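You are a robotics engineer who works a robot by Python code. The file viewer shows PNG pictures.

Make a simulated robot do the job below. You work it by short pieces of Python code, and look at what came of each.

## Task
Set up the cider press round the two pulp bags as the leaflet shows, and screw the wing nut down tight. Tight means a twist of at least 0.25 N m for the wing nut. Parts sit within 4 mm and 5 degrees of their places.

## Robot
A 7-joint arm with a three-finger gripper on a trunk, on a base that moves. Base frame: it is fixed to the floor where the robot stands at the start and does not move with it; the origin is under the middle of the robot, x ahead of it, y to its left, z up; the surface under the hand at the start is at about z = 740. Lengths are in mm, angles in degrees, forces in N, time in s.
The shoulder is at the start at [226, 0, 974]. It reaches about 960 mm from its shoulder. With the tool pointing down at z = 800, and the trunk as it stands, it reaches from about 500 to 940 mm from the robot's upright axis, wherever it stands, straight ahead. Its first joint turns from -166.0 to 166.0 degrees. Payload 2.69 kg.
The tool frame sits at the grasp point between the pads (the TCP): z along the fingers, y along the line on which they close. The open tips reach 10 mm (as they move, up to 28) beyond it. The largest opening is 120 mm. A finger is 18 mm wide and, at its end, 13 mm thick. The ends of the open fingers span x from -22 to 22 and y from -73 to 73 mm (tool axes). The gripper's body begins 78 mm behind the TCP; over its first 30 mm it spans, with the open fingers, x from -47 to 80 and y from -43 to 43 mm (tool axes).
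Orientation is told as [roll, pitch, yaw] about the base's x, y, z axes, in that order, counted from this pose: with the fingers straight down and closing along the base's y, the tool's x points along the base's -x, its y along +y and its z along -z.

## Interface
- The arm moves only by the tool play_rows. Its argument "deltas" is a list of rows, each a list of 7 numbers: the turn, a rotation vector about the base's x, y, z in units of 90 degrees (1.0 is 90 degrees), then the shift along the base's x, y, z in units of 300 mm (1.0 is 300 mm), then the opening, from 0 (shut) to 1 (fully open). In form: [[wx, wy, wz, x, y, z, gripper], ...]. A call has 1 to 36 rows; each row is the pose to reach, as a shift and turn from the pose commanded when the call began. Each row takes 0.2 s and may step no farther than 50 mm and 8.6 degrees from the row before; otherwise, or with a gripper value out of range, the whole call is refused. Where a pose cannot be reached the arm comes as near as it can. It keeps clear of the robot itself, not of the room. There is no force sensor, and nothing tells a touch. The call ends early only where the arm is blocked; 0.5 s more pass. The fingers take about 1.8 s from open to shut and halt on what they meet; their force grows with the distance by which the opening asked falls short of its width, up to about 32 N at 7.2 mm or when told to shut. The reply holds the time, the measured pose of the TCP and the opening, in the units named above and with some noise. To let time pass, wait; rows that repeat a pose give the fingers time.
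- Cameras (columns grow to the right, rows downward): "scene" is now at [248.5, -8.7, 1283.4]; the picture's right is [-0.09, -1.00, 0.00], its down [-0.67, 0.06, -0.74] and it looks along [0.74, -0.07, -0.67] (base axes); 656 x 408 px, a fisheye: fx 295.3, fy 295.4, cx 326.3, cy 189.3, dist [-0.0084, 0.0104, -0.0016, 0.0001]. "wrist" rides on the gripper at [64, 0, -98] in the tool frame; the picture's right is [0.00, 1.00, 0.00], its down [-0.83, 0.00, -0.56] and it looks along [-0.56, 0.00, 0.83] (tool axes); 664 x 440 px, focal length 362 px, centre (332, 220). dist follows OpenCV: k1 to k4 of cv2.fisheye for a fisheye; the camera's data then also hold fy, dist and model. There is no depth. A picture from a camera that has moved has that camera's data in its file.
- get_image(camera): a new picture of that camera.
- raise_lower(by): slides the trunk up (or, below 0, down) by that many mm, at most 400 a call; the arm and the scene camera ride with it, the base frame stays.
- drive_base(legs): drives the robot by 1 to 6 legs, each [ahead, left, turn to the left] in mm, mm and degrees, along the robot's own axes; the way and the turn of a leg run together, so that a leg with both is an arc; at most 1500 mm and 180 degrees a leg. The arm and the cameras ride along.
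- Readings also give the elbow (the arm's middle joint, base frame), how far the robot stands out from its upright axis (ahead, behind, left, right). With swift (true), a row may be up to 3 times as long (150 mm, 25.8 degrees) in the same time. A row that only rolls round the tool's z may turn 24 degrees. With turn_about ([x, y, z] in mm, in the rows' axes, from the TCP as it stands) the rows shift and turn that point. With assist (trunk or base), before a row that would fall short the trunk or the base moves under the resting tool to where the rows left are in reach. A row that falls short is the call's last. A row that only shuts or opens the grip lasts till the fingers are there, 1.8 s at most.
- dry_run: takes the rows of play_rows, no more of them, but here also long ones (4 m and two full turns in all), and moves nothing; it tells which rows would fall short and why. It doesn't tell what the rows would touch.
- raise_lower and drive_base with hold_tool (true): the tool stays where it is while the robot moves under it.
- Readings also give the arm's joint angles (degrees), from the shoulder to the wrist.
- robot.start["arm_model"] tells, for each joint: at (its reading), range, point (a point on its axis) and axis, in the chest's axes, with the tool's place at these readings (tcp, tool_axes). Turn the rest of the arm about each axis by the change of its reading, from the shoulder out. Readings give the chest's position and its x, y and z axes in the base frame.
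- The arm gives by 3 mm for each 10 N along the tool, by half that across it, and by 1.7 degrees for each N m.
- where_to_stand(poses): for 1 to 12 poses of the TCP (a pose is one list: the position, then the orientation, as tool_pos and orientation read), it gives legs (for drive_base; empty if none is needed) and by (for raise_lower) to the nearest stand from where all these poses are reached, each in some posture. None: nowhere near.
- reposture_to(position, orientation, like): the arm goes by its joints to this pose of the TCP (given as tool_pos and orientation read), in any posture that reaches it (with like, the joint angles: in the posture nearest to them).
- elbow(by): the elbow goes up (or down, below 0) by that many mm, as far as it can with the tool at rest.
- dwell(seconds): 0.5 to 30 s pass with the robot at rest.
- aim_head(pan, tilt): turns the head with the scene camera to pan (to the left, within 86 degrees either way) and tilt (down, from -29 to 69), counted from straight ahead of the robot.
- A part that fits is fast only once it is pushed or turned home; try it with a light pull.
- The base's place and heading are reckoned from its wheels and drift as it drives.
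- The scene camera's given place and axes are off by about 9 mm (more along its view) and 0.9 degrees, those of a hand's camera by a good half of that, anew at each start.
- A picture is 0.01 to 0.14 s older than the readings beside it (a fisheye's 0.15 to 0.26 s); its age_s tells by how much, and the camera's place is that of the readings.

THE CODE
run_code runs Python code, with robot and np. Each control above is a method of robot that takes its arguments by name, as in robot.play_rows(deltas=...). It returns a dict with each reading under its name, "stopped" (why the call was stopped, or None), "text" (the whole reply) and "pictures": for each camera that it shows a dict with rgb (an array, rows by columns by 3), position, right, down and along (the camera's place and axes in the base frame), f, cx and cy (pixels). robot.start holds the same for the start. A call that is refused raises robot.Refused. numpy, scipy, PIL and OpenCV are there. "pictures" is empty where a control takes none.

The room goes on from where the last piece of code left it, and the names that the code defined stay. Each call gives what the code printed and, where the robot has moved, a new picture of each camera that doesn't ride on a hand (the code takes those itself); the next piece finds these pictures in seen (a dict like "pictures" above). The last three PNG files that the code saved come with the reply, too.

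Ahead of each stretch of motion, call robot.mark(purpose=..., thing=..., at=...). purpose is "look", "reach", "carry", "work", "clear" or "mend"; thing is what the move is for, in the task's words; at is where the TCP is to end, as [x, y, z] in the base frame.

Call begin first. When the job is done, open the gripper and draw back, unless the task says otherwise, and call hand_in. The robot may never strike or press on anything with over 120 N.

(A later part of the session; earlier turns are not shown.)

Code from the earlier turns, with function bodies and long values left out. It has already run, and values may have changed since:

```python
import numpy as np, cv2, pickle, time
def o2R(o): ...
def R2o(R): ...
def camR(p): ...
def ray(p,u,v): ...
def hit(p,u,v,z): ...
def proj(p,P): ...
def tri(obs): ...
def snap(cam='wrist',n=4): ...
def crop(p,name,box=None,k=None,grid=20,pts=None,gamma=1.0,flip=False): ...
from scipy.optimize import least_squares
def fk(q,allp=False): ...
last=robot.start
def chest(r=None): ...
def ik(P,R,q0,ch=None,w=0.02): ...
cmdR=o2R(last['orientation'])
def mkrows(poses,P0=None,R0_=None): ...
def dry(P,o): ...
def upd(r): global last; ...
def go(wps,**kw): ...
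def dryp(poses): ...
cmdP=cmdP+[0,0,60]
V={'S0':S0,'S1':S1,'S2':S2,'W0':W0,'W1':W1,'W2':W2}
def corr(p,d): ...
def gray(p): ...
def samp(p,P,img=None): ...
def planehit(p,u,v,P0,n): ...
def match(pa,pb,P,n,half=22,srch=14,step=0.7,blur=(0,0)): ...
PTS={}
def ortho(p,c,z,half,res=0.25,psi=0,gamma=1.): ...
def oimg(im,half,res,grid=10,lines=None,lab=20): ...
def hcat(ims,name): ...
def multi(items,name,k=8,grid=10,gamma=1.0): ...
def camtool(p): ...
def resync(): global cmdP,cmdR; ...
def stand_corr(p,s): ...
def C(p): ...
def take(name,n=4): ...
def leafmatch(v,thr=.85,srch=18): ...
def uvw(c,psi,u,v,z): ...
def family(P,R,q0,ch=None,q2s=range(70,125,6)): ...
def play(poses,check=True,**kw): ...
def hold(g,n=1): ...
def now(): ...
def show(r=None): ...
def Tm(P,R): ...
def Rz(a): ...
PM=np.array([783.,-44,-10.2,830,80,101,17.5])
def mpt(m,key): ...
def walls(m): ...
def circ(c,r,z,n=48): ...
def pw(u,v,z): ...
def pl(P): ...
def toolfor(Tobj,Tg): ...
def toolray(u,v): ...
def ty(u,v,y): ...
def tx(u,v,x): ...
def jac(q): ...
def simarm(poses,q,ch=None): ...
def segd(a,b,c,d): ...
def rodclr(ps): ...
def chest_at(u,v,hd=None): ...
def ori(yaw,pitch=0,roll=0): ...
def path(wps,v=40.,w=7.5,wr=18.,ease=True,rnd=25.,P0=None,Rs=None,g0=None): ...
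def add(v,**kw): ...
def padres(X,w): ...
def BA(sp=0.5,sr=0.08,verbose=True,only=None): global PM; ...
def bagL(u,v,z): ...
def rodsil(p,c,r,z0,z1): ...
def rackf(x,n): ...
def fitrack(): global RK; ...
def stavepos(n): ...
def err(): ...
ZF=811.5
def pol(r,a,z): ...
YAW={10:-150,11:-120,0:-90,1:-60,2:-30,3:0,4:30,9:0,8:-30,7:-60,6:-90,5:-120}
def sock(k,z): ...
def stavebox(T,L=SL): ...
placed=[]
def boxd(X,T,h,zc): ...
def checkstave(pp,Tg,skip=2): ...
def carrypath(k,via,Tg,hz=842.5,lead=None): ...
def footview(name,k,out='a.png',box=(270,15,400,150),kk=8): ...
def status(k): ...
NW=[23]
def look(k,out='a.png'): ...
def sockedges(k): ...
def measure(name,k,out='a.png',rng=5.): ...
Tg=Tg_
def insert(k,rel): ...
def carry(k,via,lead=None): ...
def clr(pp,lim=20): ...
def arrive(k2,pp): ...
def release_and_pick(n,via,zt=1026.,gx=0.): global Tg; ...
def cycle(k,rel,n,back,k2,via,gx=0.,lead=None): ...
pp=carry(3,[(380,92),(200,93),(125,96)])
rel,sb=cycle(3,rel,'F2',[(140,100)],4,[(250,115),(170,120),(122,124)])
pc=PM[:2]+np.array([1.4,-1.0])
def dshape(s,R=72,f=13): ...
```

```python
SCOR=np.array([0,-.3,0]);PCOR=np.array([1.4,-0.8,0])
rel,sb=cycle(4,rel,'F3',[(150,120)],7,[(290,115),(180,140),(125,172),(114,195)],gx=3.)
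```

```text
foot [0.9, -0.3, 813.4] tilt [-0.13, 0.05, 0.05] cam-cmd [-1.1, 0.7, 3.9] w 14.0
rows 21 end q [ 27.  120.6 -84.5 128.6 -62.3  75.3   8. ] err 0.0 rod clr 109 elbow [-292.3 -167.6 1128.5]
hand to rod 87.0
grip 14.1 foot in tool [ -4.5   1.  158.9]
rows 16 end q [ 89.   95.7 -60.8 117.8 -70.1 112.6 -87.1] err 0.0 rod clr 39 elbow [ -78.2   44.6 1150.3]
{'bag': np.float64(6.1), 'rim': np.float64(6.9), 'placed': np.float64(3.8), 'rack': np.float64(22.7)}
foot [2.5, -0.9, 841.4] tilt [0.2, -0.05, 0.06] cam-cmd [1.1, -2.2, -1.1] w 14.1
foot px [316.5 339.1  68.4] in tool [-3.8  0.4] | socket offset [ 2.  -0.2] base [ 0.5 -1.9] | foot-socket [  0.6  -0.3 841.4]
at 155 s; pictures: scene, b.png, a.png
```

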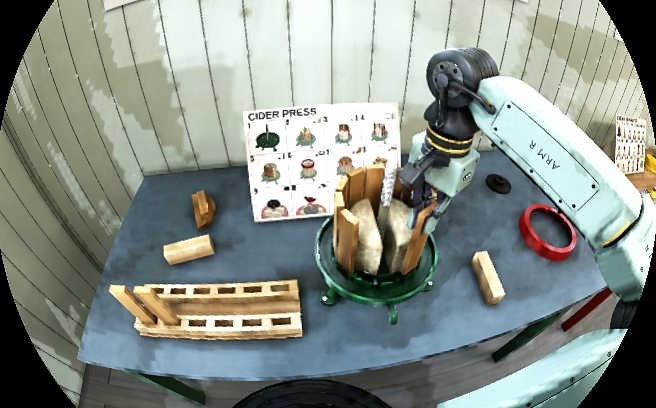

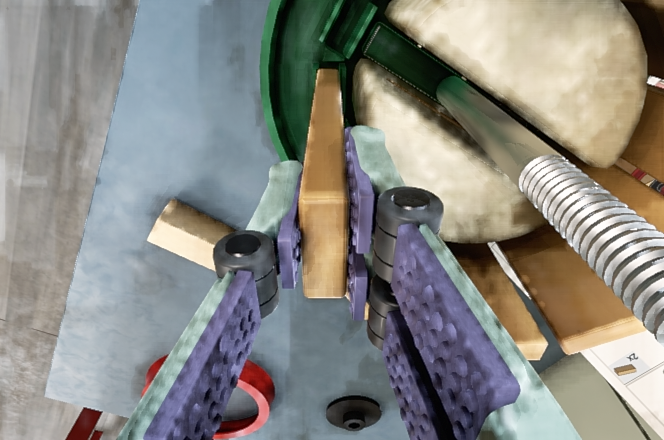

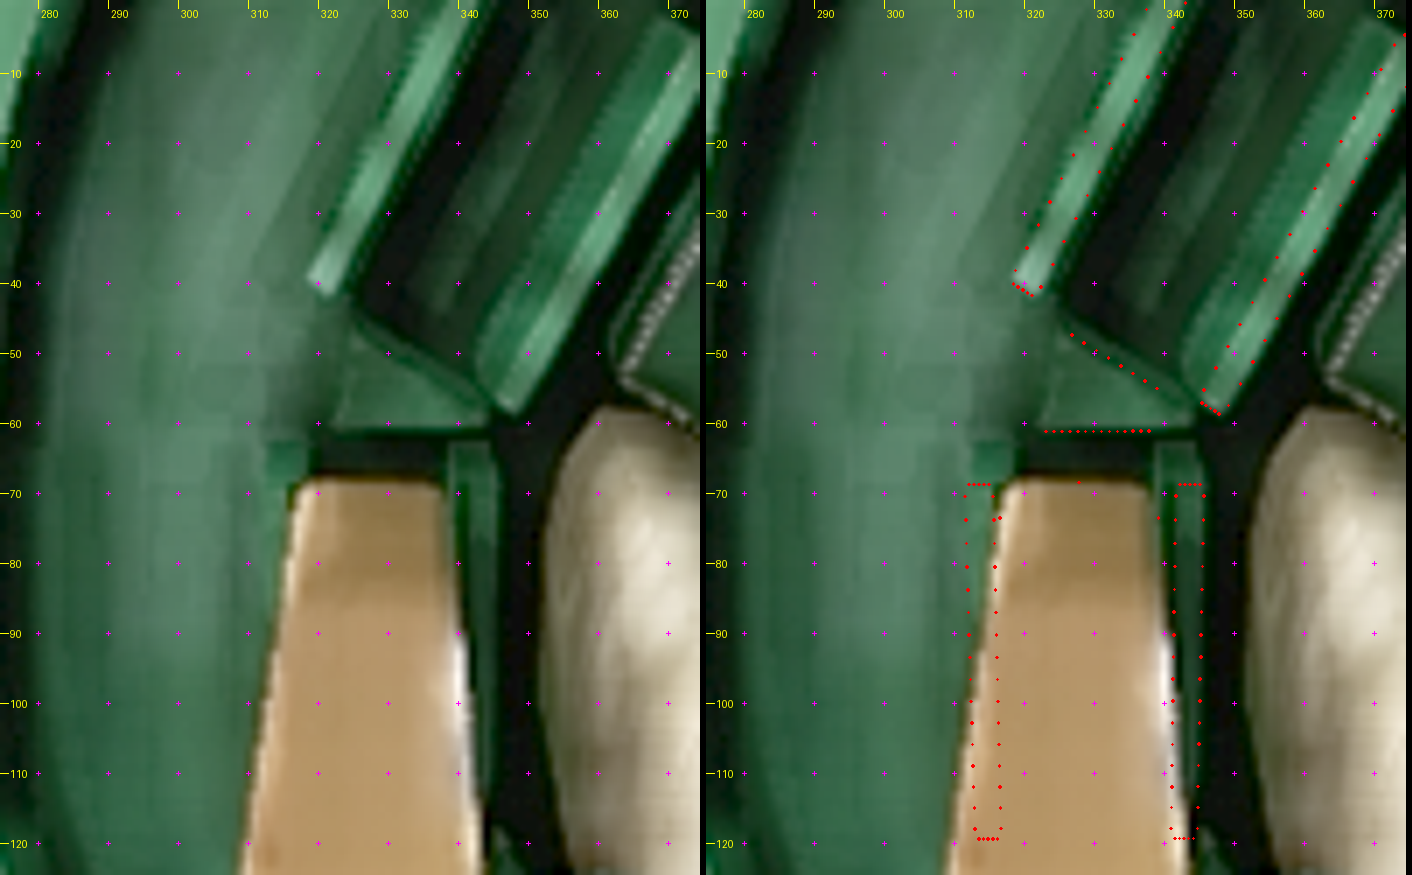

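```python
rel,sb=cycle(7,rel,'F4',[(100,170),(160,130)],6,[(340,110),(190,133),(128,162)],gx=3.)
```

```text
foot [-0.1, 0.3, 811.4] tilt [0.39, -0.07, 0.07] cam-cmd [-1.4, -1.8, 1.9] w 14.1
rows 18 end q [ 15.2 120.  -88.8 121.3 -63.2  75.8  11.6] err 0.1 rod clr 120 elbow [-400.4 -181.  1140.4]
hand to rod 87.0
grip 14.0 foot in tool [ -4.2  -0.3 157.2]
rows 16 end q [ 85.5  94.5 -57.9 123.  -67.3 113.7 -47.8] err 0.0 rod clr 59 elbow [-101.9    6.4 1166.5]
{'bag': np.float64(5.6), 'rim': np.float64(6.9), 'placed': np.float64(4.4), 'rack': np.float64(22.5)}
foot [1.1, 0.4, 843.0] tilt [-0.06, -0.2, 0.17] cam-cmd [0.0, -0.7, 0.5] w 14.0
foot px [317.  336.6  69.3] in tool [-4.4 -0.3] | socket offset [1.2 1.2] base [ 1.  -1.4] | foot-socket [  0.7  -1.1 843. ]
at 167 s; pictures: scene, b.png, a.png
```

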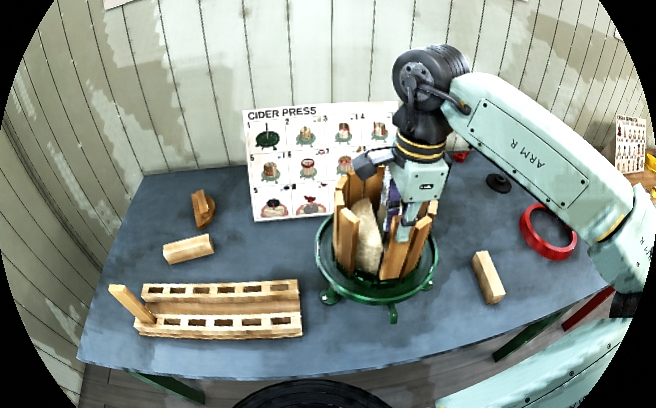

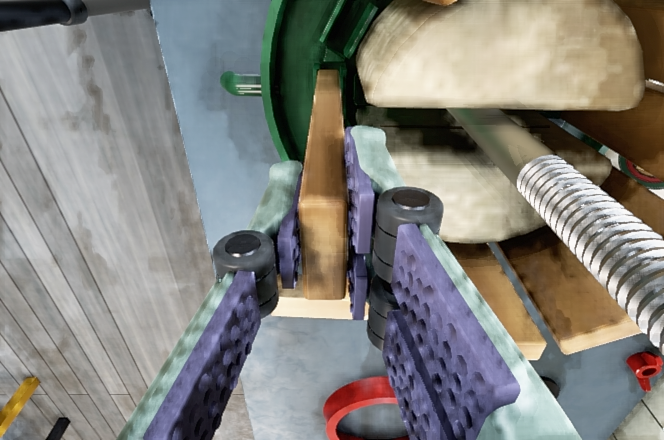

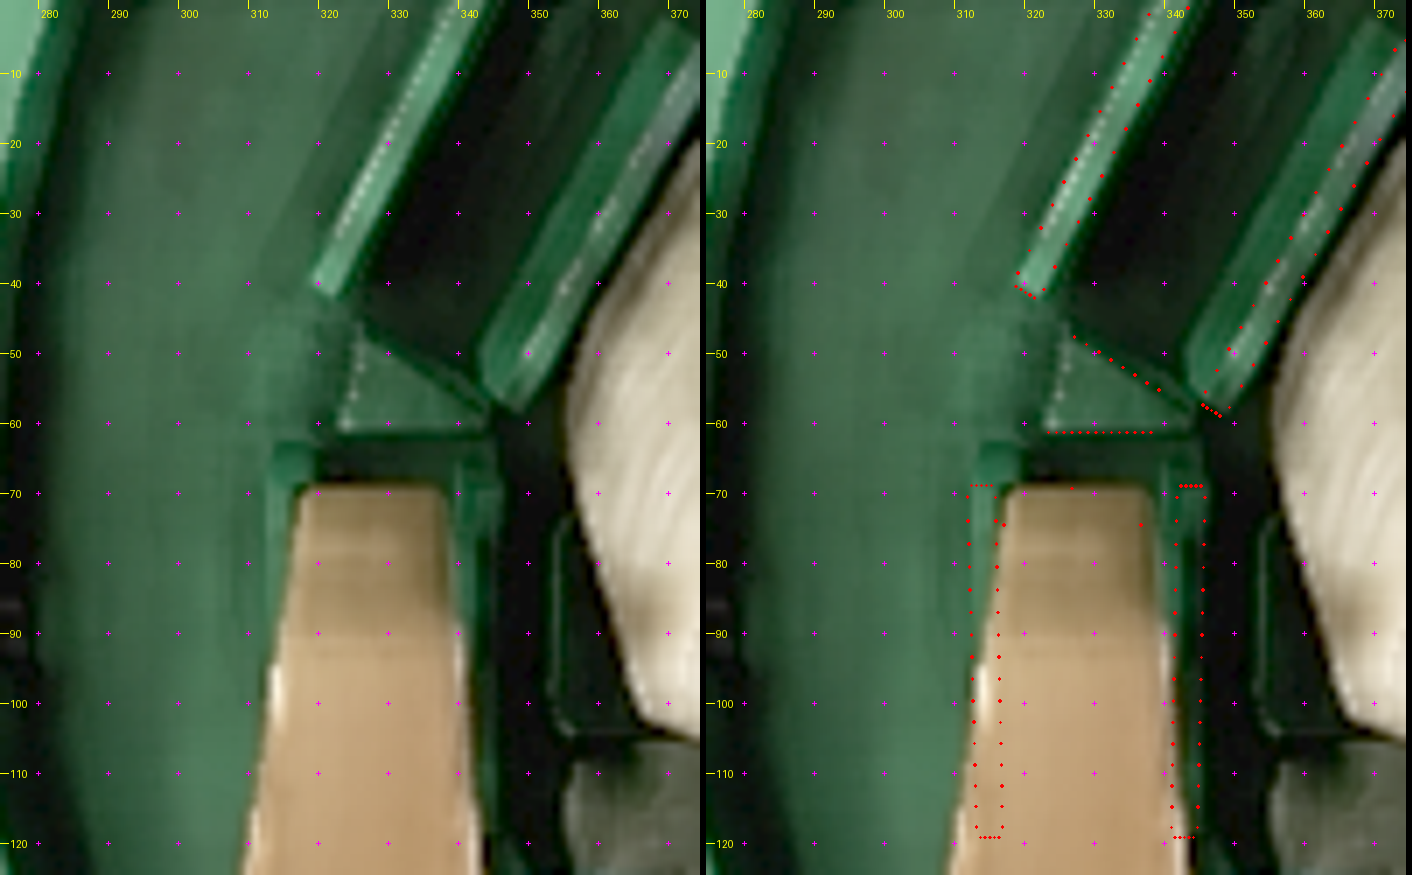

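```python
insert(6,[0.7,-0.8]);release_and_pick('F5',[(125,145),(200,120)],gx=-.6)
robot.mark(purpose='carry',thing='stave',at=toolfor(sock(5,ZF),Tg)[0].tolist())
cor=np.array([1.1,-1.1,0])
P,R=toolfor(sock(5,858),Tg);P=P+cor;rad=Rz(PM[2]+150)@[1,0,0]
pp=path([(cmdP+[0,0,58],None,0,30),(pol(400,112,P[2]),ori(-97),0),(P+rad*130+[0,0,2],ori(-116),0),(P+rad*50,R,0,36),(P,R,0,20)],v=42,rnd=14)
clr(pp);checkstave(pp,Tg)
```

```text
foot [1.1, 1.1, 811.3] tilt [-0.05, -0.15, 0.11] cam-cmd [0.3, -0.8, 1.8] w 14.0
rows 18 end q [  4.8 118.9 -91.9 112.6 -63.5  77.7  12.9] err 0.1 rod clr 120 elbow [-389.9 -178.2 1146.4]
hand to rod 86.0
grip 14.1 foot in tool [  0.4  -1.3 157.7]
rows 19 end q [ 78.5  95.1 -56.  122.6 -65.5 115.  -10.2] err 0.1 rod clr 75 elbow [ -96.5   34.9 1186.3]
{'bag': np.float64(7.1), 'rim': np.float64(21.0), 'placed': np.float64(5.1), 'rack': 1000.0}
at 175 s; pictures: scene
```

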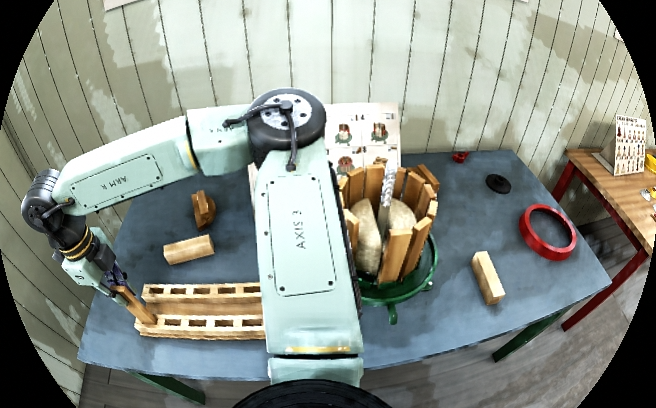

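```python
play(pp);name='W%d'%NW[0];NW[0]+=1;take(name,6);status(5)
c=C(name)
tops=[proj(c,[(sock(k,0)@[x,y,982,1])[:3]+cor for x,y in[(-19,-7),(19,-7),(19,7),(-19,7),(-19,-7)]]) for k in range(12)]
crop(V[name],'b.png',k=2,gamma=.8,grid=20,pts=[tops[k] for k in(4,6,7,8,9)])
footview(name,5,'a.png',box=(275,10,385,135),kk=9)
```

```text
foot [0.4, 0.3, 858.4] tilt [-0.05, 0.1, 0.23] cam-cmd [0.6, -1.1, 0.4] w 14.1
foot in socket frame [0.4, 0.3, 858.4] tilt [-0.05, 0.1, 0.23]
at 179 s; pictures: scene, b.png, a.png
```

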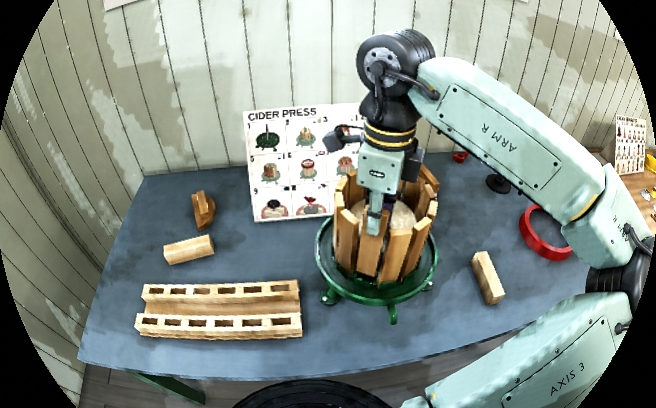

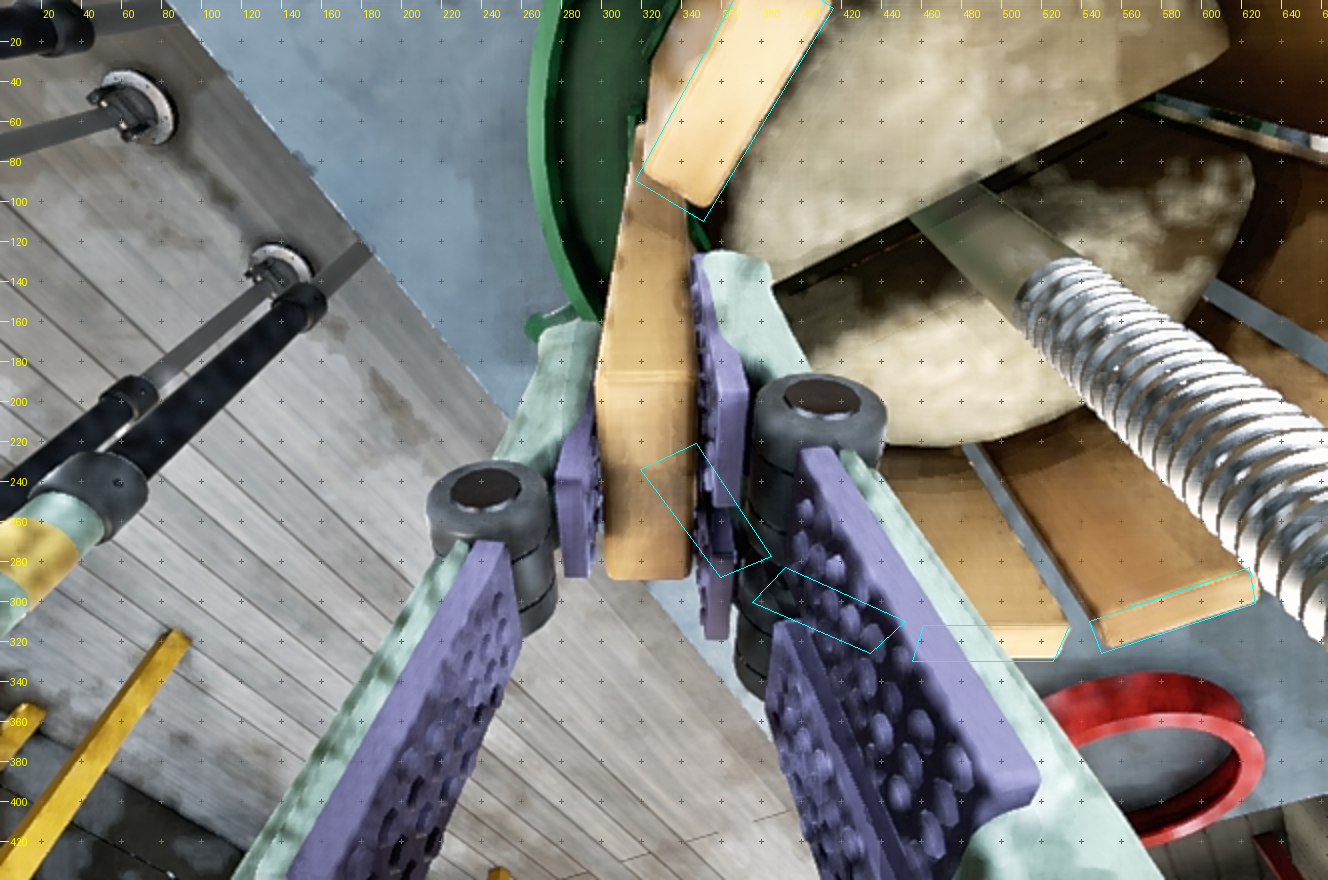

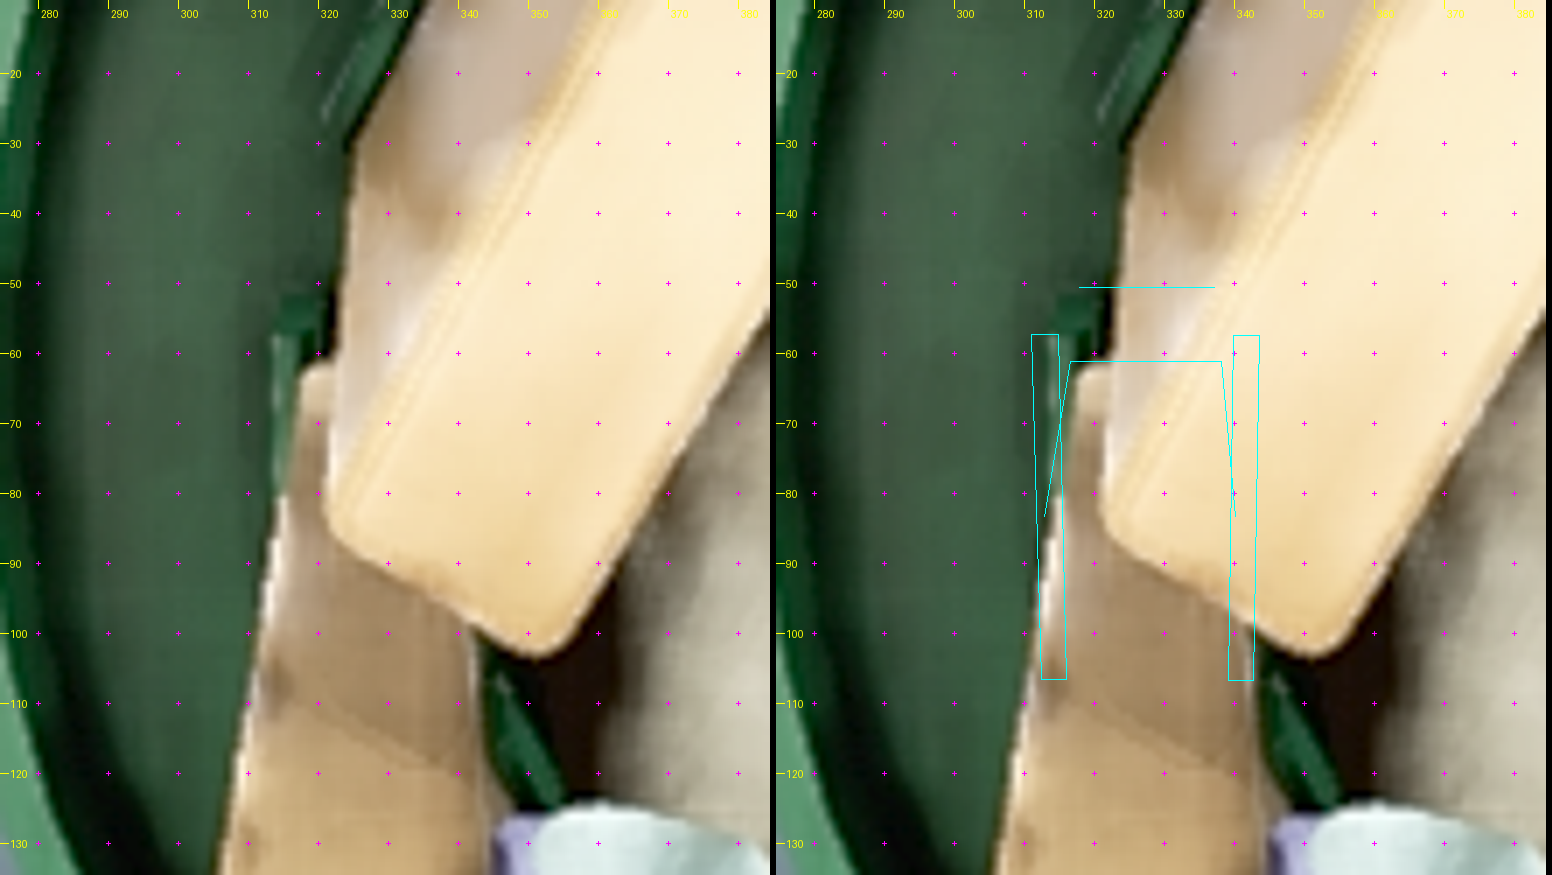

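```python
k=5;Pc=cmdP-Rz(PM[2]+YAW[k])@[0.5,-0.8,0];zf=(Tm(cmdP,cmdR)@Tg)[2,3]
play([(Pc+[0,0,z-zf],cmdR,0) for z in(855,849,841,833,826,819,813,810,809.5)]);F,d=status(5);placed.append(5)
take('Wi5',4);crop(V['Wi5'],'a.png',k=2,gamma=.8)
take('S40',6)
crop(V['S40'],'b.png',(505,190,590,270),k=12,grid=10)
```

```text
foot [-0.6, 0.8, 812.2] tilt [-0.09, 0.17, 0.3] cam-cmd [0.2, -1.2, 2.7] w 14.1
at 181 s; pictures: scene, a.png, b.png
```

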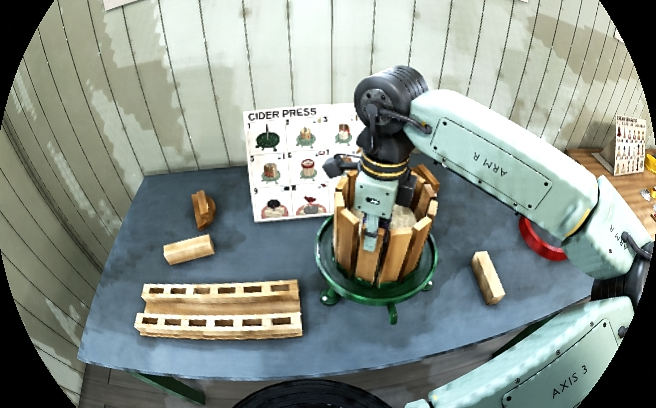

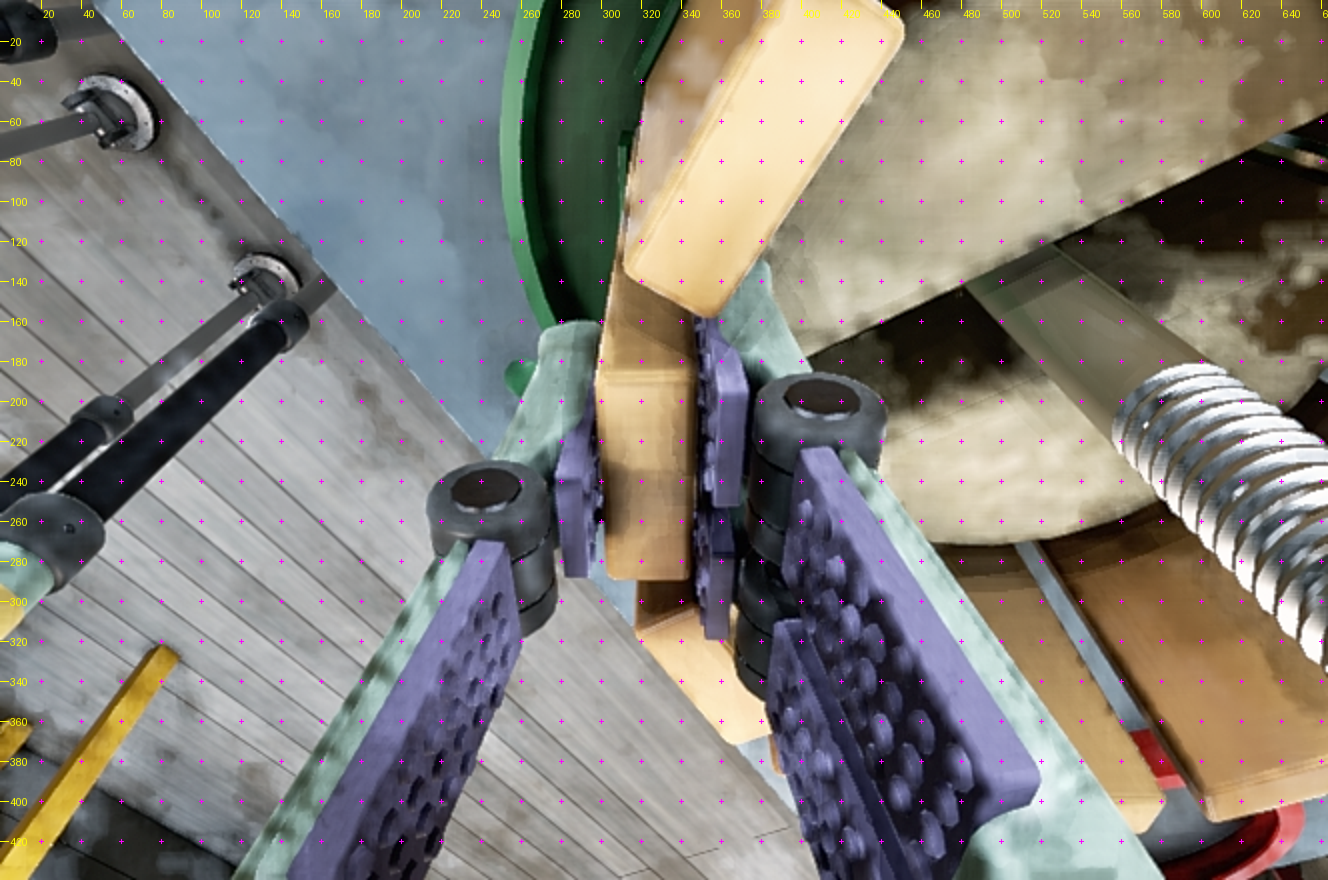

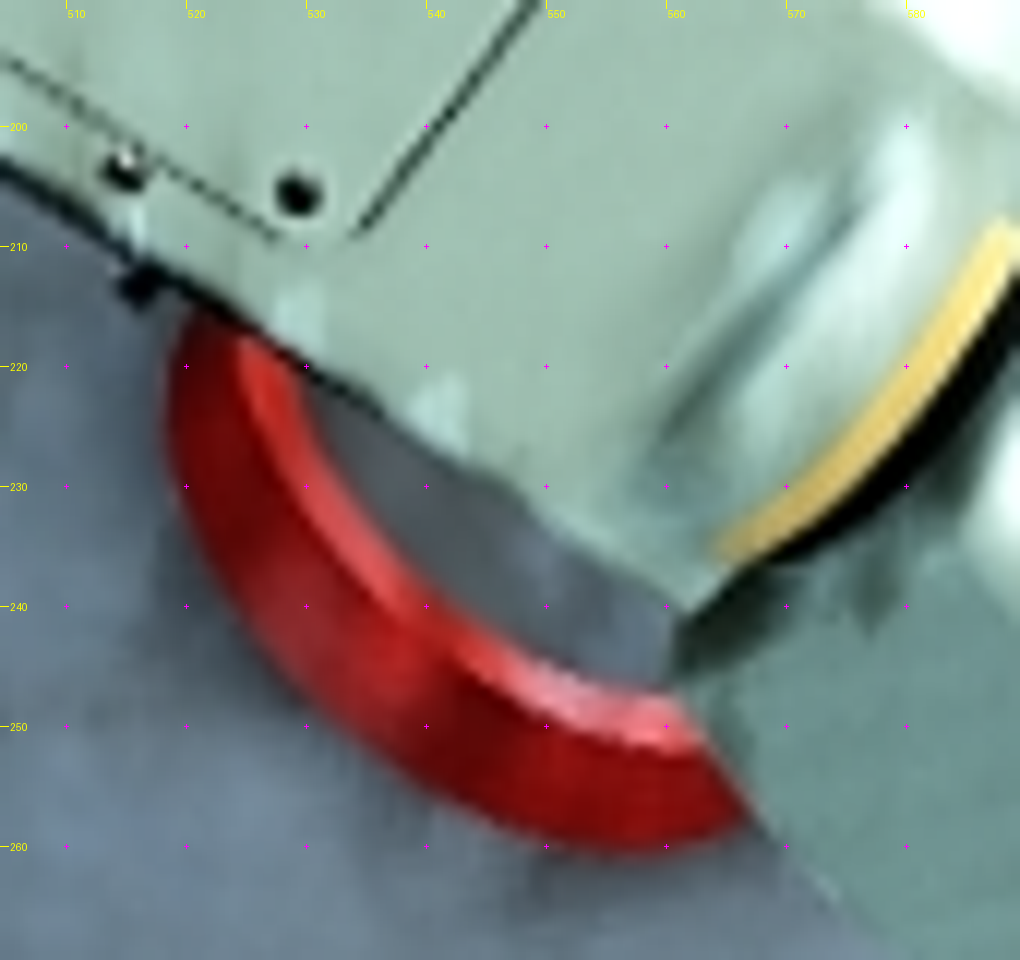

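```python
crop(V['S4'],'a.png',(333,218,438,312),k=11,grid=10,gamma=.6)
crop(V['W25'],'b.png',(20,335,180,440),k=8,grid=10,gamma=.6)
crop(V['W33'],'c.png',(490,325,650,430),k=8,grid=10,gamma=.6)
```

```text
at 181 s; pictures: a.png, b.png, c.png
```

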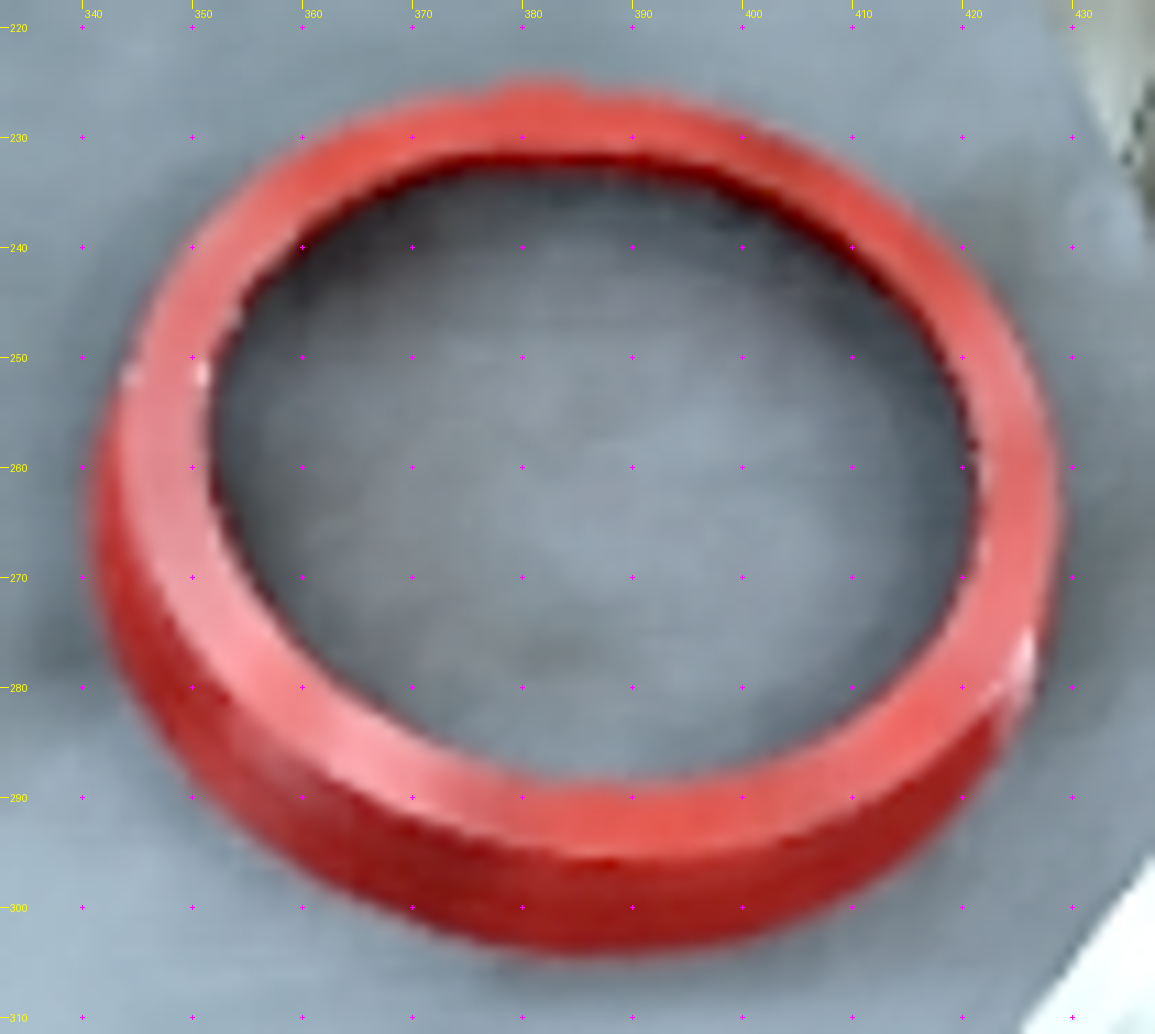

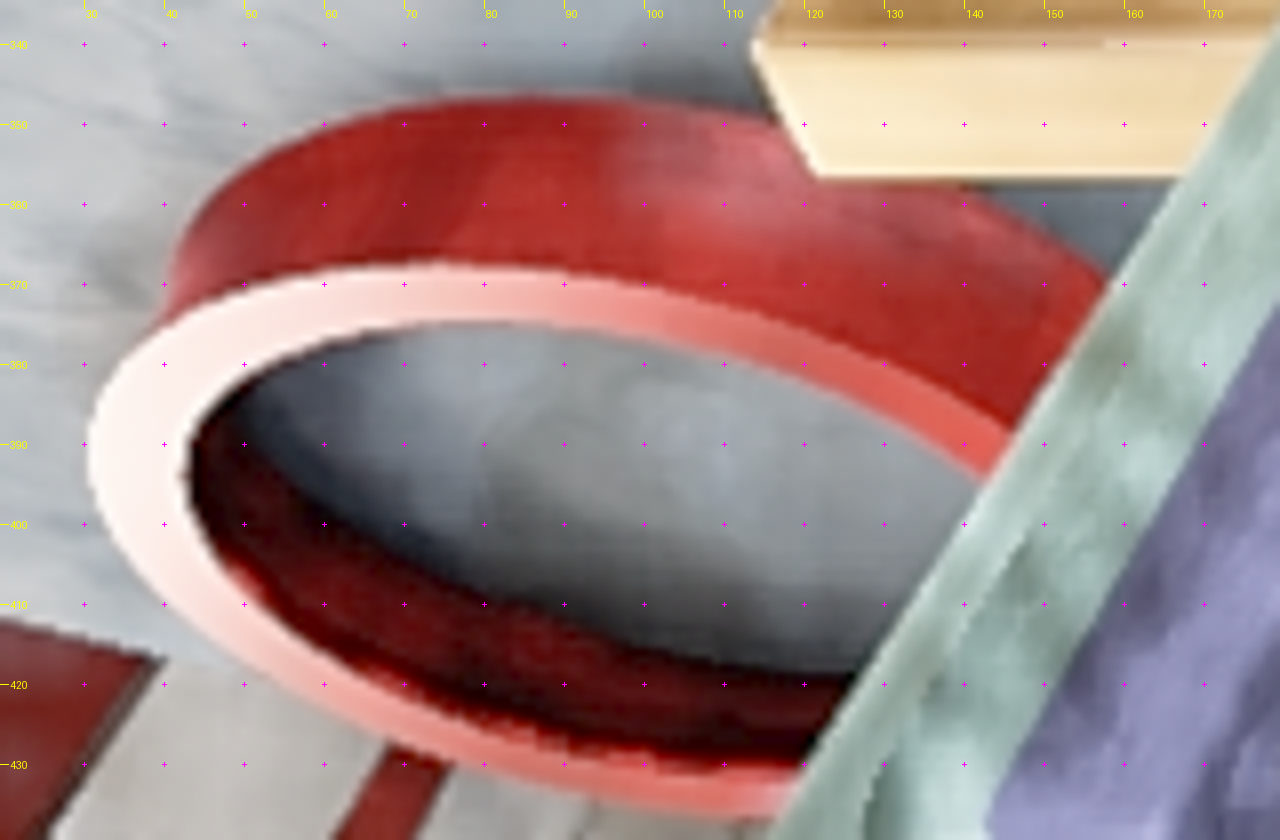

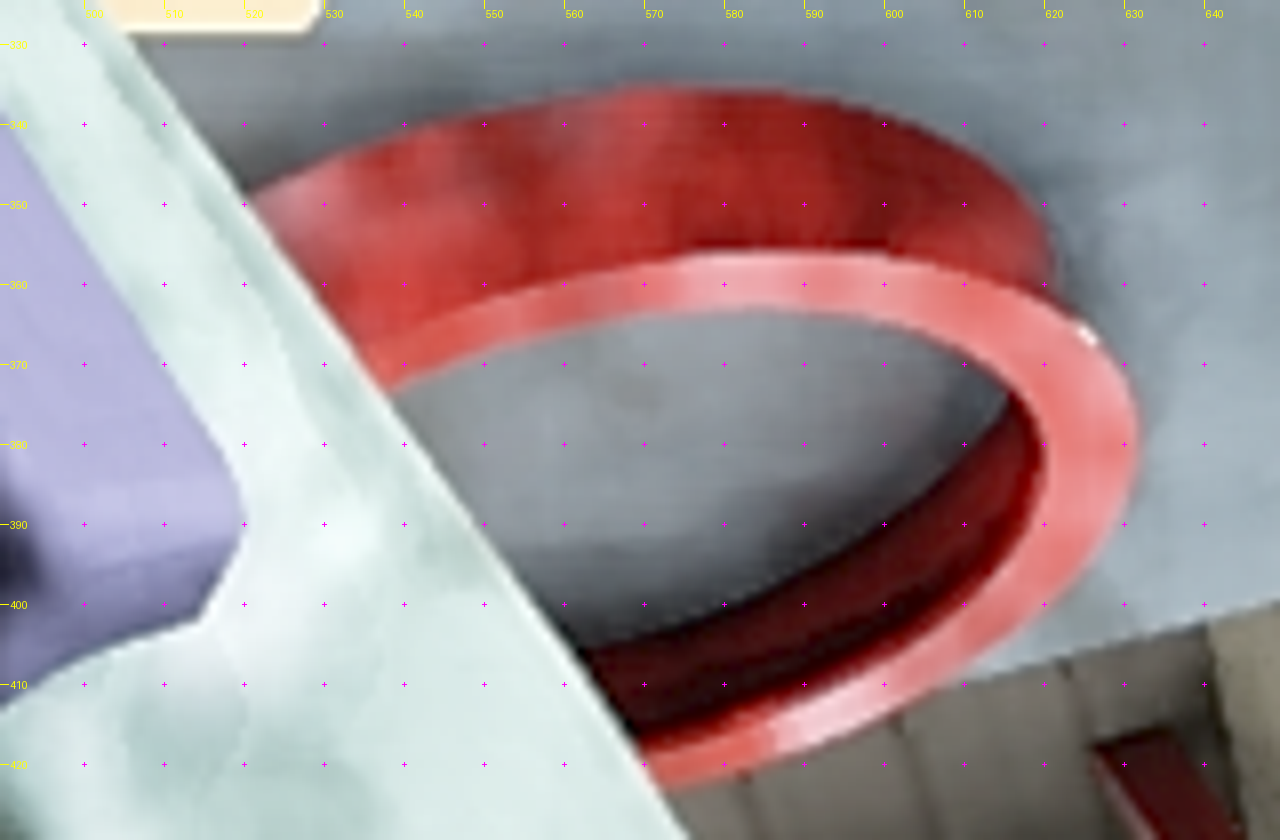

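```python
HP={'to':[('S4',[(343.7,258),(350,238.8),(360,230.5),(370,226.6),(400,228.3),(410,233.4),(420,242.4),(428.8,262),(420,285.5),(410,291.4),(400,294.6),(388,295.6),(370,291.8),(360,286.4),(350,275.8)]),('W25',[(30.2,391),(40,375),(50,370.4),(60,368),(75,367.2),(90,368.6),(110,372.8),(130,380.3),(40,410.6),(60,424.3),(80,432),(100,436.4)]),('W33',[(550,362.3),(570,357.2),(590,355.5),(610,358),(620,362),(632,379),(620,401.3),(600,413.7),(580,421.4)])],
'ti':[('S4',[(351.3,257),(360,238.6),(370,233),(383,231.2),(400,233.8),(410,239.6),(421.7,263),(410,283),(400,287),(388,288.7),(370,284.6),(360,277.6)]),('W25',[(43,393),(50,382),(60,377),(80,374.7),(100,376.7),(120,382),(140,393),(60,416.8),(80,426),(100,430.5)]),('W33',[(550,368.4),(570,364),(585,363),(600,364.8),(610,368.5),(620.2,381),(610,400.3),(590,412),(580,416)])],
'bo':[('S4',[(340.4,265),(345,283),(350,289.5),(360,297.5),(370,302),(386,304.8),(400,302.7),(410,298.5)]),('W25',[(44,360),(50,354),(60,349.6),(70,347.3),(85,346.2),(100,347),(112,348.6),(150,364)]),('W33',[(530,344.3),(550,338.2),(565,335.8),(578,335.2),(600,338),(610,342),(618,349.5)])],
'bi':[('W25',[(60,400),(70,405.3),(80,410),(100,416),(120,418.6)]),('W33',[(570,404.7),(580,401.5),(590,397),(600,390.8),(610,382.5)])]}
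def hres(x):
    r=[]
    for key,(rad,z) in dict(to=(x[2],x[6]),ti=(x[3],x[6]),bo=(x[4],x[7]),bi=(x[5],x[7])).items():
        for v,pts in HP[key]:
            cc=C(v);uv=proj(cc,circ(x[:2],rad,z,720))
            for q in pts:
                d=np.linalg.norm(uv-q,axis=1);i=min(d.argmin(),718);t=uv[i+1]-uv[i];t/=np.linalg.norm(t);r.append((q[0]-uv[i,0])*t[1]-(q[1]-uv[i,1])*t[0])
    return np.array(r)
s=least_squares(hres,[665,-605,102,85,110,106,785,741],diff_step=1e-4);HO=s.x;print(HO,np.sqrt((s.fun**2).mean()),pl([*HO[:2],0]))
crop(V['W33'],'a.png',(490,325,650,430),k=8,grid=0,gamma=.6,pts=[proj(C('W33'),circ(HO[:2],r,z,100)) for r,z in((HO[2],HO[6]),(HO[3],HO[6]),(HO[4],HO[7]),(HO[5],HO[7]))])
print('shoulder',pl(chest()[0]+chest()[1]@[100,0,0]))
print({n:pl(PTS[n]) for n in PTS if n[0] in 'kqpbw'})
```

```text
[ 684.3 -630.9  102.1   84.2  107.9  107.3  775.1  742.2] 0.5222403503643968 [   6.  -585.9    0. ]
shoulder [-398.2  165.  1033.7]
{'bNR': array([-163. , -282.2,  788.3]), 'bNL': array([-160.8, -249.2,  786.6]), 'bFR': array([ -33.3, -291.7,  786.3]), 'bFL': array([ -31.5, -257.4,  787. ]), 'bBR': array([-161.9, -282.4,  744.1]), 'bBL': array([-161.3, -249.3,  747.1]), 'pNR': array([ 238.7, -267.2,  781.9]), 'pNL': array([ 233.5, -243.6,  782.3]), 'pFR': array([ 339.5, -248.8,  782.6]), 'pFL': array([ 334.9, -225. ,  782.3]), 'pFT': array([ 355.2, -200.7,  760.5]), 'pNT': array([ 203.6, -227.7,  761.4]), 'wash': array([ 250.5, -526.5,  768.5]), 'kRF': array([114.4, 402.2, 785.1]), 'qNL': array([192. , 441.5, 782.5]), 'qNR': array([199.8, 419.6, 780.8]), 'qFL': array([289.1, 477.1, 781.9]), 'qFR': array([297. , 453.7, 781.9]), 'qNT': array([161.6, 452.6, 759.8]), 'qFT': array([306.6, 504.6, 759.7]), 'kLN': array([ 48. , 519.4, 786. ]), 'kLF': array([ 81.8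, 527.1, 787.1]), 'kRN': array([ 81.7, 393.4, 787.9])}
at 181 s; pictures: a.png
```

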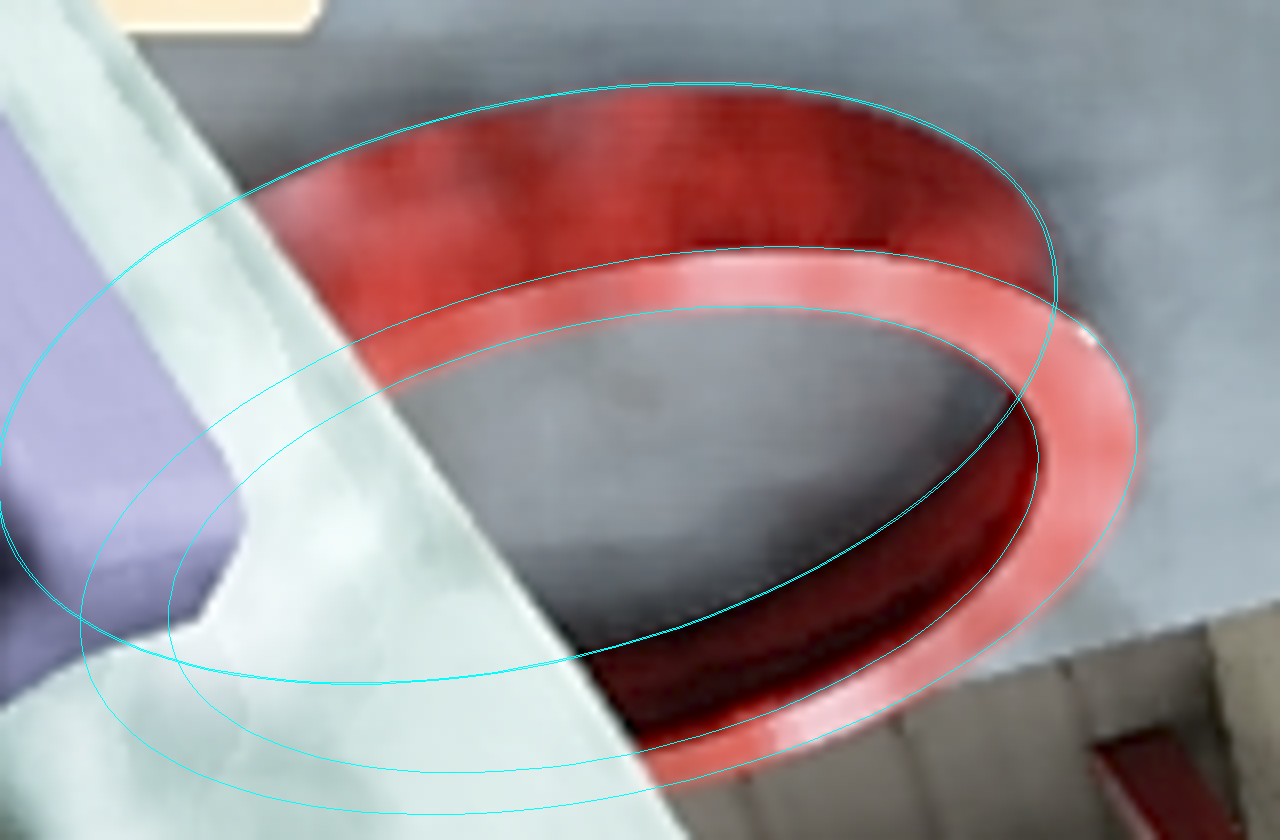

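```python
print('disc',tri([(C('W33'),64,54),(C('W18'),76,82)]),tri([(C('W33'),138,132),(C('W18'),76,82)]))
for v,uv in(('W33',(64,54)),('W33',(138,132)),('W18',(76,82))):print(pl(hit(C(v),*uv,0)))
print('base centre',pl([*last['robot x, y, heading'][:2],0]))
crop(V['W31'],'b.png',k=2,gamma=.7)
# left plate from above, top face
qc=pw(235,470,0)
a=oimg(ortho(C('W13'),qc,760.5,(95,70),.2,PM[2]+19.7),(95,70),.2)
b=oimg(ortho(C('W29'),qc,760.5,(95,70),.2,PM[2]+19.7),(95,70),.2)
hcat([a,b],'a.png')
crop(V['W27'],'c.png',(560,230,664,380),k=6,grid=10,pts=rodsil(C('W27'),pc,10,1000,1040))
```

```text
disc (array([475.9, 189.1, 662.3]), [2.9, 2.9]) (array([ 79.2, 124.4,  88.3]), [2.4, 2.4])
[-783.2  319.7    0. ]
[-773.9   52.     0. ]
[-780.9   35.3    0. ]
base centre [-623.1  169.7    0. ]
at 181 s; pictures: b.png, a.png, c.png
```

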